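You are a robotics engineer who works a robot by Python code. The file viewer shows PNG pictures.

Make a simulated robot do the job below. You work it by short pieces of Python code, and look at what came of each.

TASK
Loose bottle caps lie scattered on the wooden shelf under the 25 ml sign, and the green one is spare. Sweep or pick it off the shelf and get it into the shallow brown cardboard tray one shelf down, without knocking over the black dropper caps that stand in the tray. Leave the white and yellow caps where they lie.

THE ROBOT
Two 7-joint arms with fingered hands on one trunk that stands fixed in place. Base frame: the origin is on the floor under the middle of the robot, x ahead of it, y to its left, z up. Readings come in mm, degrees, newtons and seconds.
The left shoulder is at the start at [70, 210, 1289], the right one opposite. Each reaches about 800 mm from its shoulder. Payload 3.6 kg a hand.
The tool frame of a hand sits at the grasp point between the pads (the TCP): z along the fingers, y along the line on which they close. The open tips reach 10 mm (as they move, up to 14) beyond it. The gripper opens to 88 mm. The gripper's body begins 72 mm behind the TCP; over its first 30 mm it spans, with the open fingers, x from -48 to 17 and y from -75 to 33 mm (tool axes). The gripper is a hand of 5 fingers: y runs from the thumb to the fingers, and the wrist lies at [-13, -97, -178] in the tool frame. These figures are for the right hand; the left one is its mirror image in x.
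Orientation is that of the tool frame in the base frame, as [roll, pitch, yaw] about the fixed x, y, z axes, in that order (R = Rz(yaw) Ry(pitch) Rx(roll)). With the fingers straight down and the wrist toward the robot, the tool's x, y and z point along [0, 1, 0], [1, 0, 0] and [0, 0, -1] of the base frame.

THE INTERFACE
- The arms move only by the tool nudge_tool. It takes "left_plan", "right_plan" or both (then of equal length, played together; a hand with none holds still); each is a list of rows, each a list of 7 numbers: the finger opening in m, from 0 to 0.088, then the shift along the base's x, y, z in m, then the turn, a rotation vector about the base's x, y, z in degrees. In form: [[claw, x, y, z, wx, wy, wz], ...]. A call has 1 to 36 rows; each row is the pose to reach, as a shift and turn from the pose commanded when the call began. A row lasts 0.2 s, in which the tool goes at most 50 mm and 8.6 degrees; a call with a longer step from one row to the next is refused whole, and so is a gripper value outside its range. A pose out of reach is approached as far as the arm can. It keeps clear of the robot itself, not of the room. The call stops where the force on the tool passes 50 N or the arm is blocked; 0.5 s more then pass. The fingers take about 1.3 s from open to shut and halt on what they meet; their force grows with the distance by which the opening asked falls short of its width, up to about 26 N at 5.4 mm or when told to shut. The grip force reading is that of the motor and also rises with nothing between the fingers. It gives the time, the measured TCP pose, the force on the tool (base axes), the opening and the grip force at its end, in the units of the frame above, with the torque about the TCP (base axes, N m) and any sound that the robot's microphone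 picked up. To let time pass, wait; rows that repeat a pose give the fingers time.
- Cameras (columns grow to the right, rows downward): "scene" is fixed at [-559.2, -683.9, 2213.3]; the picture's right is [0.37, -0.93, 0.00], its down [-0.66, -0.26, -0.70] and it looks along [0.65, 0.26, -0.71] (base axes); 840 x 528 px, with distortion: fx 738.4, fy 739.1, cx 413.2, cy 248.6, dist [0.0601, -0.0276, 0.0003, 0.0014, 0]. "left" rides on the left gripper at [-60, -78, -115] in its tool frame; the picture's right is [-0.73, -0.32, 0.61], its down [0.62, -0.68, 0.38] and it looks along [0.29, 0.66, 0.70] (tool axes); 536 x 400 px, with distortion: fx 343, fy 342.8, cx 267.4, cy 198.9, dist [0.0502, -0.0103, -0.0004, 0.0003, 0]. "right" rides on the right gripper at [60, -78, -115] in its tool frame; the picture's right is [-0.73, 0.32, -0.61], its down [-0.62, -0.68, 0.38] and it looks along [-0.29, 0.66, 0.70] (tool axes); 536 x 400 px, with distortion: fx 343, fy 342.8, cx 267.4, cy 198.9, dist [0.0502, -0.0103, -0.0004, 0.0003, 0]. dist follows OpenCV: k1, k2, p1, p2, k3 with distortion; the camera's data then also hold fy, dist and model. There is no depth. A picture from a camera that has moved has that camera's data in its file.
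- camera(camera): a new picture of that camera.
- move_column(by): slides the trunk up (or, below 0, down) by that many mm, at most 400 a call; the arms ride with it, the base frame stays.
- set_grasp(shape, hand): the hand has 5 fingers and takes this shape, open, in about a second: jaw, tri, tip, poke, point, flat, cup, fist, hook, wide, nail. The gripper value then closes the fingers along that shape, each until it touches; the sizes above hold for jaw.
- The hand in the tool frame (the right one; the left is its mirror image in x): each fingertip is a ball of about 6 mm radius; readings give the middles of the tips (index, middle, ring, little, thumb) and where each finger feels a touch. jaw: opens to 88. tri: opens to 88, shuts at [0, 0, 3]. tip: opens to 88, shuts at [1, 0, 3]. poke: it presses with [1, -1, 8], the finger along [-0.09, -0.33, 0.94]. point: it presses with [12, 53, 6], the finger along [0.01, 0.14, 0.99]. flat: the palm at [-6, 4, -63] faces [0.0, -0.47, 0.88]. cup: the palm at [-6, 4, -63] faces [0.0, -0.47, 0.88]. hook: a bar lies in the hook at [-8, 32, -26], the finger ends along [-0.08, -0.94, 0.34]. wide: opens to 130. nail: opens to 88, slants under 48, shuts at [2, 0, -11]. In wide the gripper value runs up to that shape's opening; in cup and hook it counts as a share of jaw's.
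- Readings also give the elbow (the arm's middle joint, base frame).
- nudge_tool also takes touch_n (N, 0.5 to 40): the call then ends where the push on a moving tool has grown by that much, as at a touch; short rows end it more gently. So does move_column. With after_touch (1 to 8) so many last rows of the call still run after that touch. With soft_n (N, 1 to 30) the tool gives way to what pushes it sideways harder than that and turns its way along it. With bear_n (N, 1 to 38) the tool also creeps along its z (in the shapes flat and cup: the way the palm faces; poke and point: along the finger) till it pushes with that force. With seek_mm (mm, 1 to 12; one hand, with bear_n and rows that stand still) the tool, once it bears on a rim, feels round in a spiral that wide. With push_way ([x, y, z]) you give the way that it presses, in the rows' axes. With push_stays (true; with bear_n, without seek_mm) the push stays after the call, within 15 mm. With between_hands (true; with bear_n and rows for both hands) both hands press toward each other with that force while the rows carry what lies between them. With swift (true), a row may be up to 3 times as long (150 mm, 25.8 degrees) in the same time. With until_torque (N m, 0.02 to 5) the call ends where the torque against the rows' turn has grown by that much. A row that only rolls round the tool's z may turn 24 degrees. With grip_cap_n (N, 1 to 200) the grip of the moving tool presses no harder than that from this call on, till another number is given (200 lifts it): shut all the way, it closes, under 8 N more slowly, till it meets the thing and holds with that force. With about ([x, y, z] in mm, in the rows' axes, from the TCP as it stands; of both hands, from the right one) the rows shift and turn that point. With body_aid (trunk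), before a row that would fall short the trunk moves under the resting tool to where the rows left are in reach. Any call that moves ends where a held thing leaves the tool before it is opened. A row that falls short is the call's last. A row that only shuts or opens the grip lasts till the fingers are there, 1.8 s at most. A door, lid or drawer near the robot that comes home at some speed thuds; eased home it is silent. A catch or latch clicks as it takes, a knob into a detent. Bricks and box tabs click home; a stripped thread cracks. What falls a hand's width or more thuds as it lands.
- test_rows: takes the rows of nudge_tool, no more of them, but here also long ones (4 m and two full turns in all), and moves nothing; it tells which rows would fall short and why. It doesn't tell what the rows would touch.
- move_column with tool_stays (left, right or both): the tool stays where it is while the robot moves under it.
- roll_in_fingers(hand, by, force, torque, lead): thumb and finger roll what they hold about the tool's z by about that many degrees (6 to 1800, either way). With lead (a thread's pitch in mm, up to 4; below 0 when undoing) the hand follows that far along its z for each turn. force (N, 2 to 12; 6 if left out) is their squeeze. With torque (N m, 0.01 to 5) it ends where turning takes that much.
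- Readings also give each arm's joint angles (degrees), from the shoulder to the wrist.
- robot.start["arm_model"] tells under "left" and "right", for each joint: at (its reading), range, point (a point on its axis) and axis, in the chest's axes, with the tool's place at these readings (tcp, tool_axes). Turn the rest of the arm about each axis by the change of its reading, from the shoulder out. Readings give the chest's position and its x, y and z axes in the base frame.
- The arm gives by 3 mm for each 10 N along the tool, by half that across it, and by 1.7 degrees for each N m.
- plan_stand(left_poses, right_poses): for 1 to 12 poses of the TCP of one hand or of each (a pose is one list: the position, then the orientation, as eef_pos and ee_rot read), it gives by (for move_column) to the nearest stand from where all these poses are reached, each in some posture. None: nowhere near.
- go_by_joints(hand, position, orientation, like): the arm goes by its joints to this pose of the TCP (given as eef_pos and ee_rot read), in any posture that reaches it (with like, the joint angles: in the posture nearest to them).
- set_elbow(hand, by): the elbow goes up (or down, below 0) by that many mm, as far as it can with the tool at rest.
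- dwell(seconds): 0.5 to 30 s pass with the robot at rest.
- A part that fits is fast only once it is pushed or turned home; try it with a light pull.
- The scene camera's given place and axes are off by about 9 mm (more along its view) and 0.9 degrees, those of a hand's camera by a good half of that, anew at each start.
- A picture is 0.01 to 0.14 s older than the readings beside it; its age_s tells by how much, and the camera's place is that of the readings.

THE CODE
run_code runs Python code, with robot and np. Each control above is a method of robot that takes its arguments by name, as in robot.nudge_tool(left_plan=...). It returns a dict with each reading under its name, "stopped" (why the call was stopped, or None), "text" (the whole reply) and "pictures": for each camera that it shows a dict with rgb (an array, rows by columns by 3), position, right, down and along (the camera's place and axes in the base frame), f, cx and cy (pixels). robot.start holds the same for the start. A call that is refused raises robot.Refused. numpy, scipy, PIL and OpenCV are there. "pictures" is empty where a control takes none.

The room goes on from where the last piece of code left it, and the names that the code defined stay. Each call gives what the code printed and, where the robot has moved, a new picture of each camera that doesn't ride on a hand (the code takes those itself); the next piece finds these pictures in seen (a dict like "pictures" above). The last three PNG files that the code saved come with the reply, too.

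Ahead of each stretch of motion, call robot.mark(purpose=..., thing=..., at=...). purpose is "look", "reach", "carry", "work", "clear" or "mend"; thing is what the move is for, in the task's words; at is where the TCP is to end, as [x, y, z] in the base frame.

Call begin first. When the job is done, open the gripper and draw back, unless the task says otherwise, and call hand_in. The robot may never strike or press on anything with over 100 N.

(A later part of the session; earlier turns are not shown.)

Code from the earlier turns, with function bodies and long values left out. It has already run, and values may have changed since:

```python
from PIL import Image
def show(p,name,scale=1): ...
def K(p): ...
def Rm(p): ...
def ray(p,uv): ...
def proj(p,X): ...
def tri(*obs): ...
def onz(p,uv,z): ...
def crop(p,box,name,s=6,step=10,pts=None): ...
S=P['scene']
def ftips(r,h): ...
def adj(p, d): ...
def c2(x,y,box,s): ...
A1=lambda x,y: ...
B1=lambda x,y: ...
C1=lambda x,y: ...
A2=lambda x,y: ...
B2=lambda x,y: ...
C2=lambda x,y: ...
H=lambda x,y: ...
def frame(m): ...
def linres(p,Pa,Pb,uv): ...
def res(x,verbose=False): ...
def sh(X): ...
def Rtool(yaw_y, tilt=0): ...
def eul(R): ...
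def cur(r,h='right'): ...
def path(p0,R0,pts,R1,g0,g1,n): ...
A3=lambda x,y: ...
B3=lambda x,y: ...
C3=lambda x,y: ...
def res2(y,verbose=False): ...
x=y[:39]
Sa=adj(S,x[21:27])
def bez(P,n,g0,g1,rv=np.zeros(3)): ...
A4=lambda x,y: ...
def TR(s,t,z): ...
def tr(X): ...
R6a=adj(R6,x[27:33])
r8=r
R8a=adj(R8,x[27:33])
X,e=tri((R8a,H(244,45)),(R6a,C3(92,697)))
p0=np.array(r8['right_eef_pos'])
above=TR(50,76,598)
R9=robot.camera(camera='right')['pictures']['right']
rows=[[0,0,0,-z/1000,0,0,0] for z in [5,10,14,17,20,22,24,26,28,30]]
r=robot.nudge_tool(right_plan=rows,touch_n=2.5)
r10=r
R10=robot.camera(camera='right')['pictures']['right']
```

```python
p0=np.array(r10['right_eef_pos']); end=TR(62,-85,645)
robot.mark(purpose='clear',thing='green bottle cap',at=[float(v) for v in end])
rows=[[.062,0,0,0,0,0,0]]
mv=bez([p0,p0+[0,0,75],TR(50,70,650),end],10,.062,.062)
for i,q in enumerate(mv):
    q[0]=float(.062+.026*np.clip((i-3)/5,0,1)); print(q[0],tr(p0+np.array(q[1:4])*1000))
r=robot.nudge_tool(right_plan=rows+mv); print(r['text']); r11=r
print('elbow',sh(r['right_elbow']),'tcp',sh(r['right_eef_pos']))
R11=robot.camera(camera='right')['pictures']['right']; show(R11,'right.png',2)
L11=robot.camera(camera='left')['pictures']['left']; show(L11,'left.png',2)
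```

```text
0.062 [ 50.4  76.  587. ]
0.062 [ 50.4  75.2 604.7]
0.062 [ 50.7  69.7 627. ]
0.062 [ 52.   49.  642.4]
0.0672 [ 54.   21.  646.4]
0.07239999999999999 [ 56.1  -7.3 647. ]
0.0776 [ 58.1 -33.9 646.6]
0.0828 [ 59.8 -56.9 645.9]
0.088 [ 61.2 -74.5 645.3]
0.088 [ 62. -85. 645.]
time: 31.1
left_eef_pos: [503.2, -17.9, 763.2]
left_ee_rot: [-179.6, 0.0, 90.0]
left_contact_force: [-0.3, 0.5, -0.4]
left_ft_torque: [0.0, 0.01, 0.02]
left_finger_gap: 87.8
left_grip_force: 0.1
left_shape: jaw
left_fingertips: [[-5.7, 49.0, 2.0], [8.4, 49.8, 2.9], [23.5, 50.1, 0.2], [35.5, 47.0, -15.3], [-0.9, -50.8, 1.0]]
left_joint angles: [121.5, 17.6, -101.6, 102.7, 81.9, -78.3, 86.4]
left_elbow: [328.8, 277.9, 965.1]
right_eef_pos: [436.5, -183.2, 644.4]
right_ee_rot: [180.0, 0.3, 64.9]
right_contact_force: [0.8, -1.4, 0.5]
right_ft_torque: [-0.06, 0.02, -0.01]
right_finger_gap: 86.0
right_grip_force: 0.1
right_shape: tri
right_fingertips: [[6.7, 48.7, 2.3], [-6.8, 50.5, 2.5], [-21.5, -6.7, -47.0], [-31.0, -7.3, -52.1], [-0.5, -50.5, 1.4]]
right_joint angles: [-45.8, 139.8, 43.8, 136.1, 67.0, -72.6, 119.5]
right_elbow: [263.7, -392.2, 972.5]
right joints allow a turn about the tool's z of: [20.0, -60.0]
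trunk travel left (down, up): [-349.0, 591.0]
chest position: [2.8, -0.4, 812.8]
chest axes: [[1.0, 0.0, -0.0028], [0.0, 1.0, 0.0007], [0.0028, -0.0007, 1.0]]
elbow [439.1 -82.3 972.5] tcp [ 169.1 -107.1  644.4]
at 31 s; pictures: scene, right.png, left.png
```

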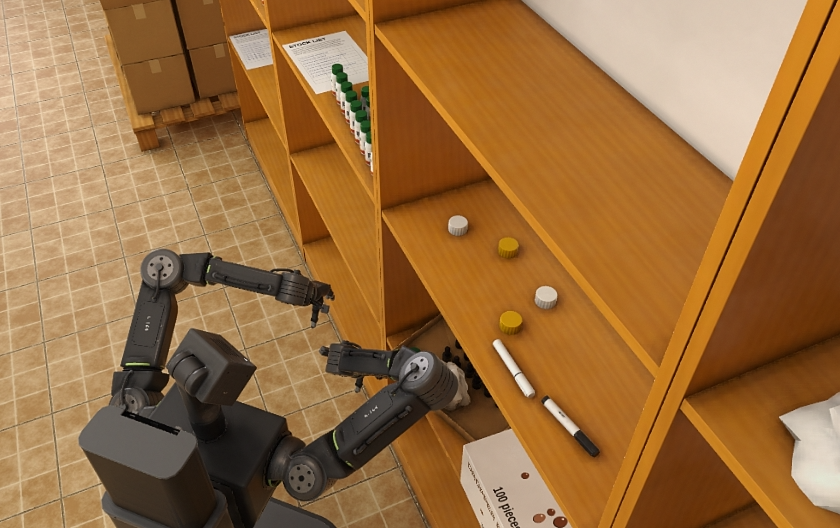

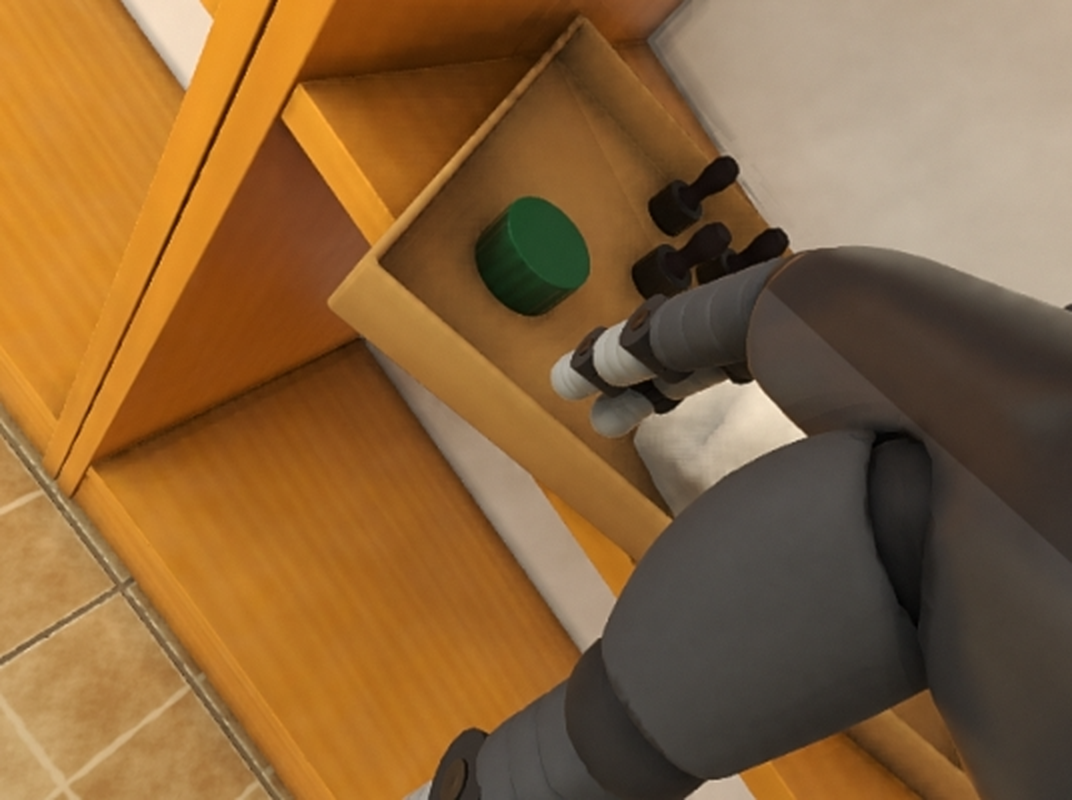

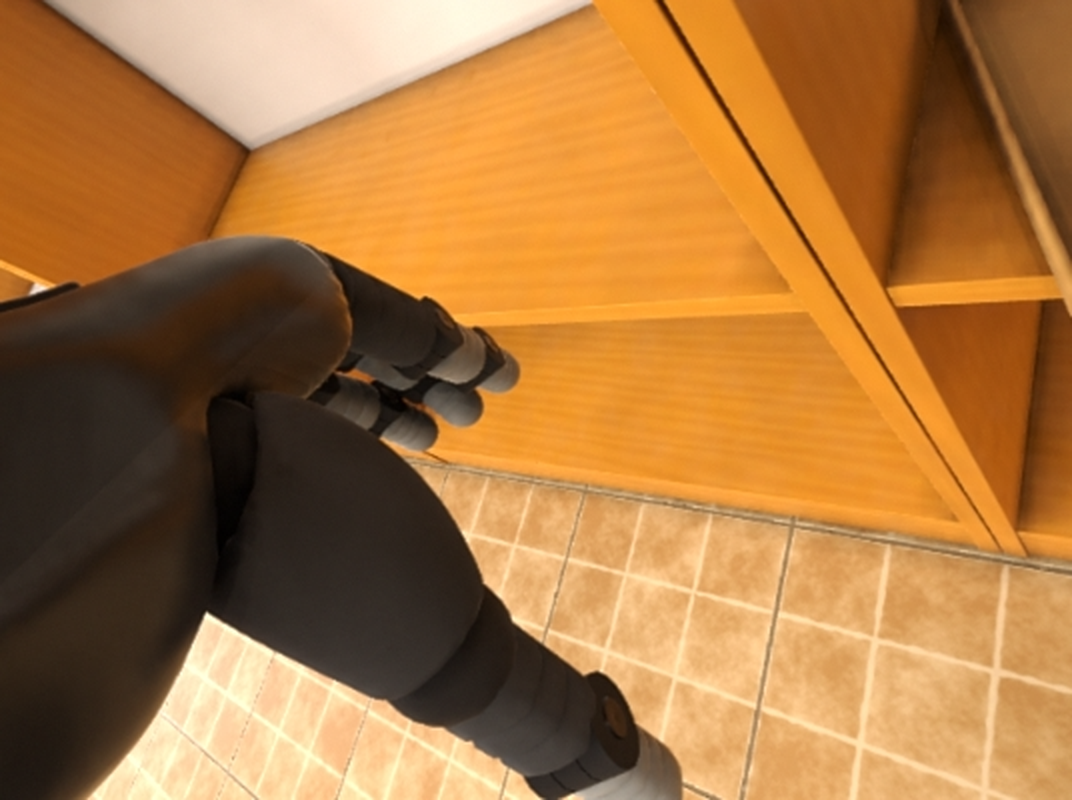

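```python
Sf=robot.camera(camera='scene')['pictures']['scene']
box=(420,195,620,480)
a=Image.fromarray(S['rgb']).crop(box).resize((600,855),Image.BICUBIC); b=Image.fromarray(Sf['rgb']).crop(box).resize((600,855),Image.BICUBIC)
im=Image.new('RGB',(1200,855)); im.paste(a,(0,0)); im.paste(b,(600,0)); im.save('a.png')
R11a=adj(R11,x[27:33]); print('cap in tray',tr(onz(R11a,H(546,243),586)))
print(proj(R11a,[TR(110.8,140.3,608),TR(104.8,199.4,607),TR(148.7,186.5,607.5),TR(0.8,-1.3,591)])*2)
```

```text
cap in tray [ 45.8  71.4 586. ]
[[719.1 234.9]
 [727.7 168.6]
 [777.7 239.4]
 [375.6 256.2]]
at 31 s; pictures: a.png
```

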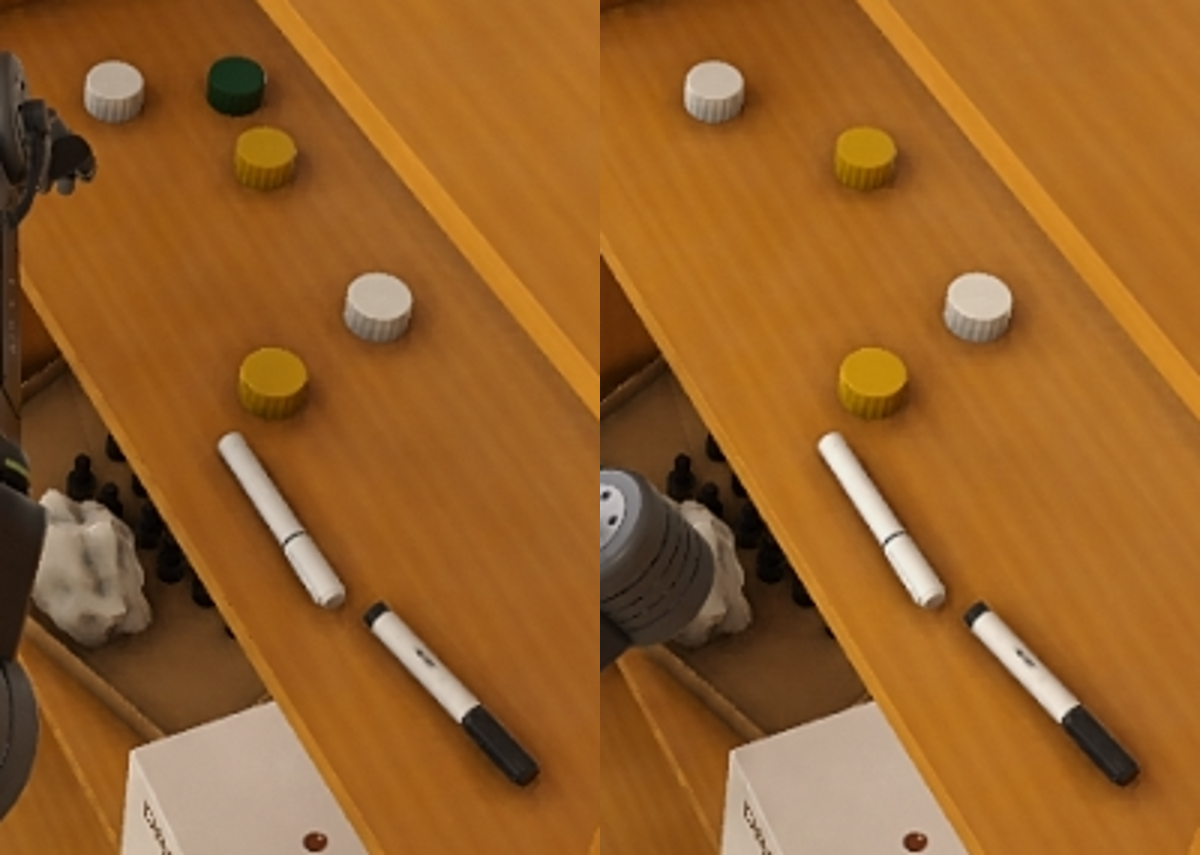

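Request:
hand_in()

```text
Handed in.
```

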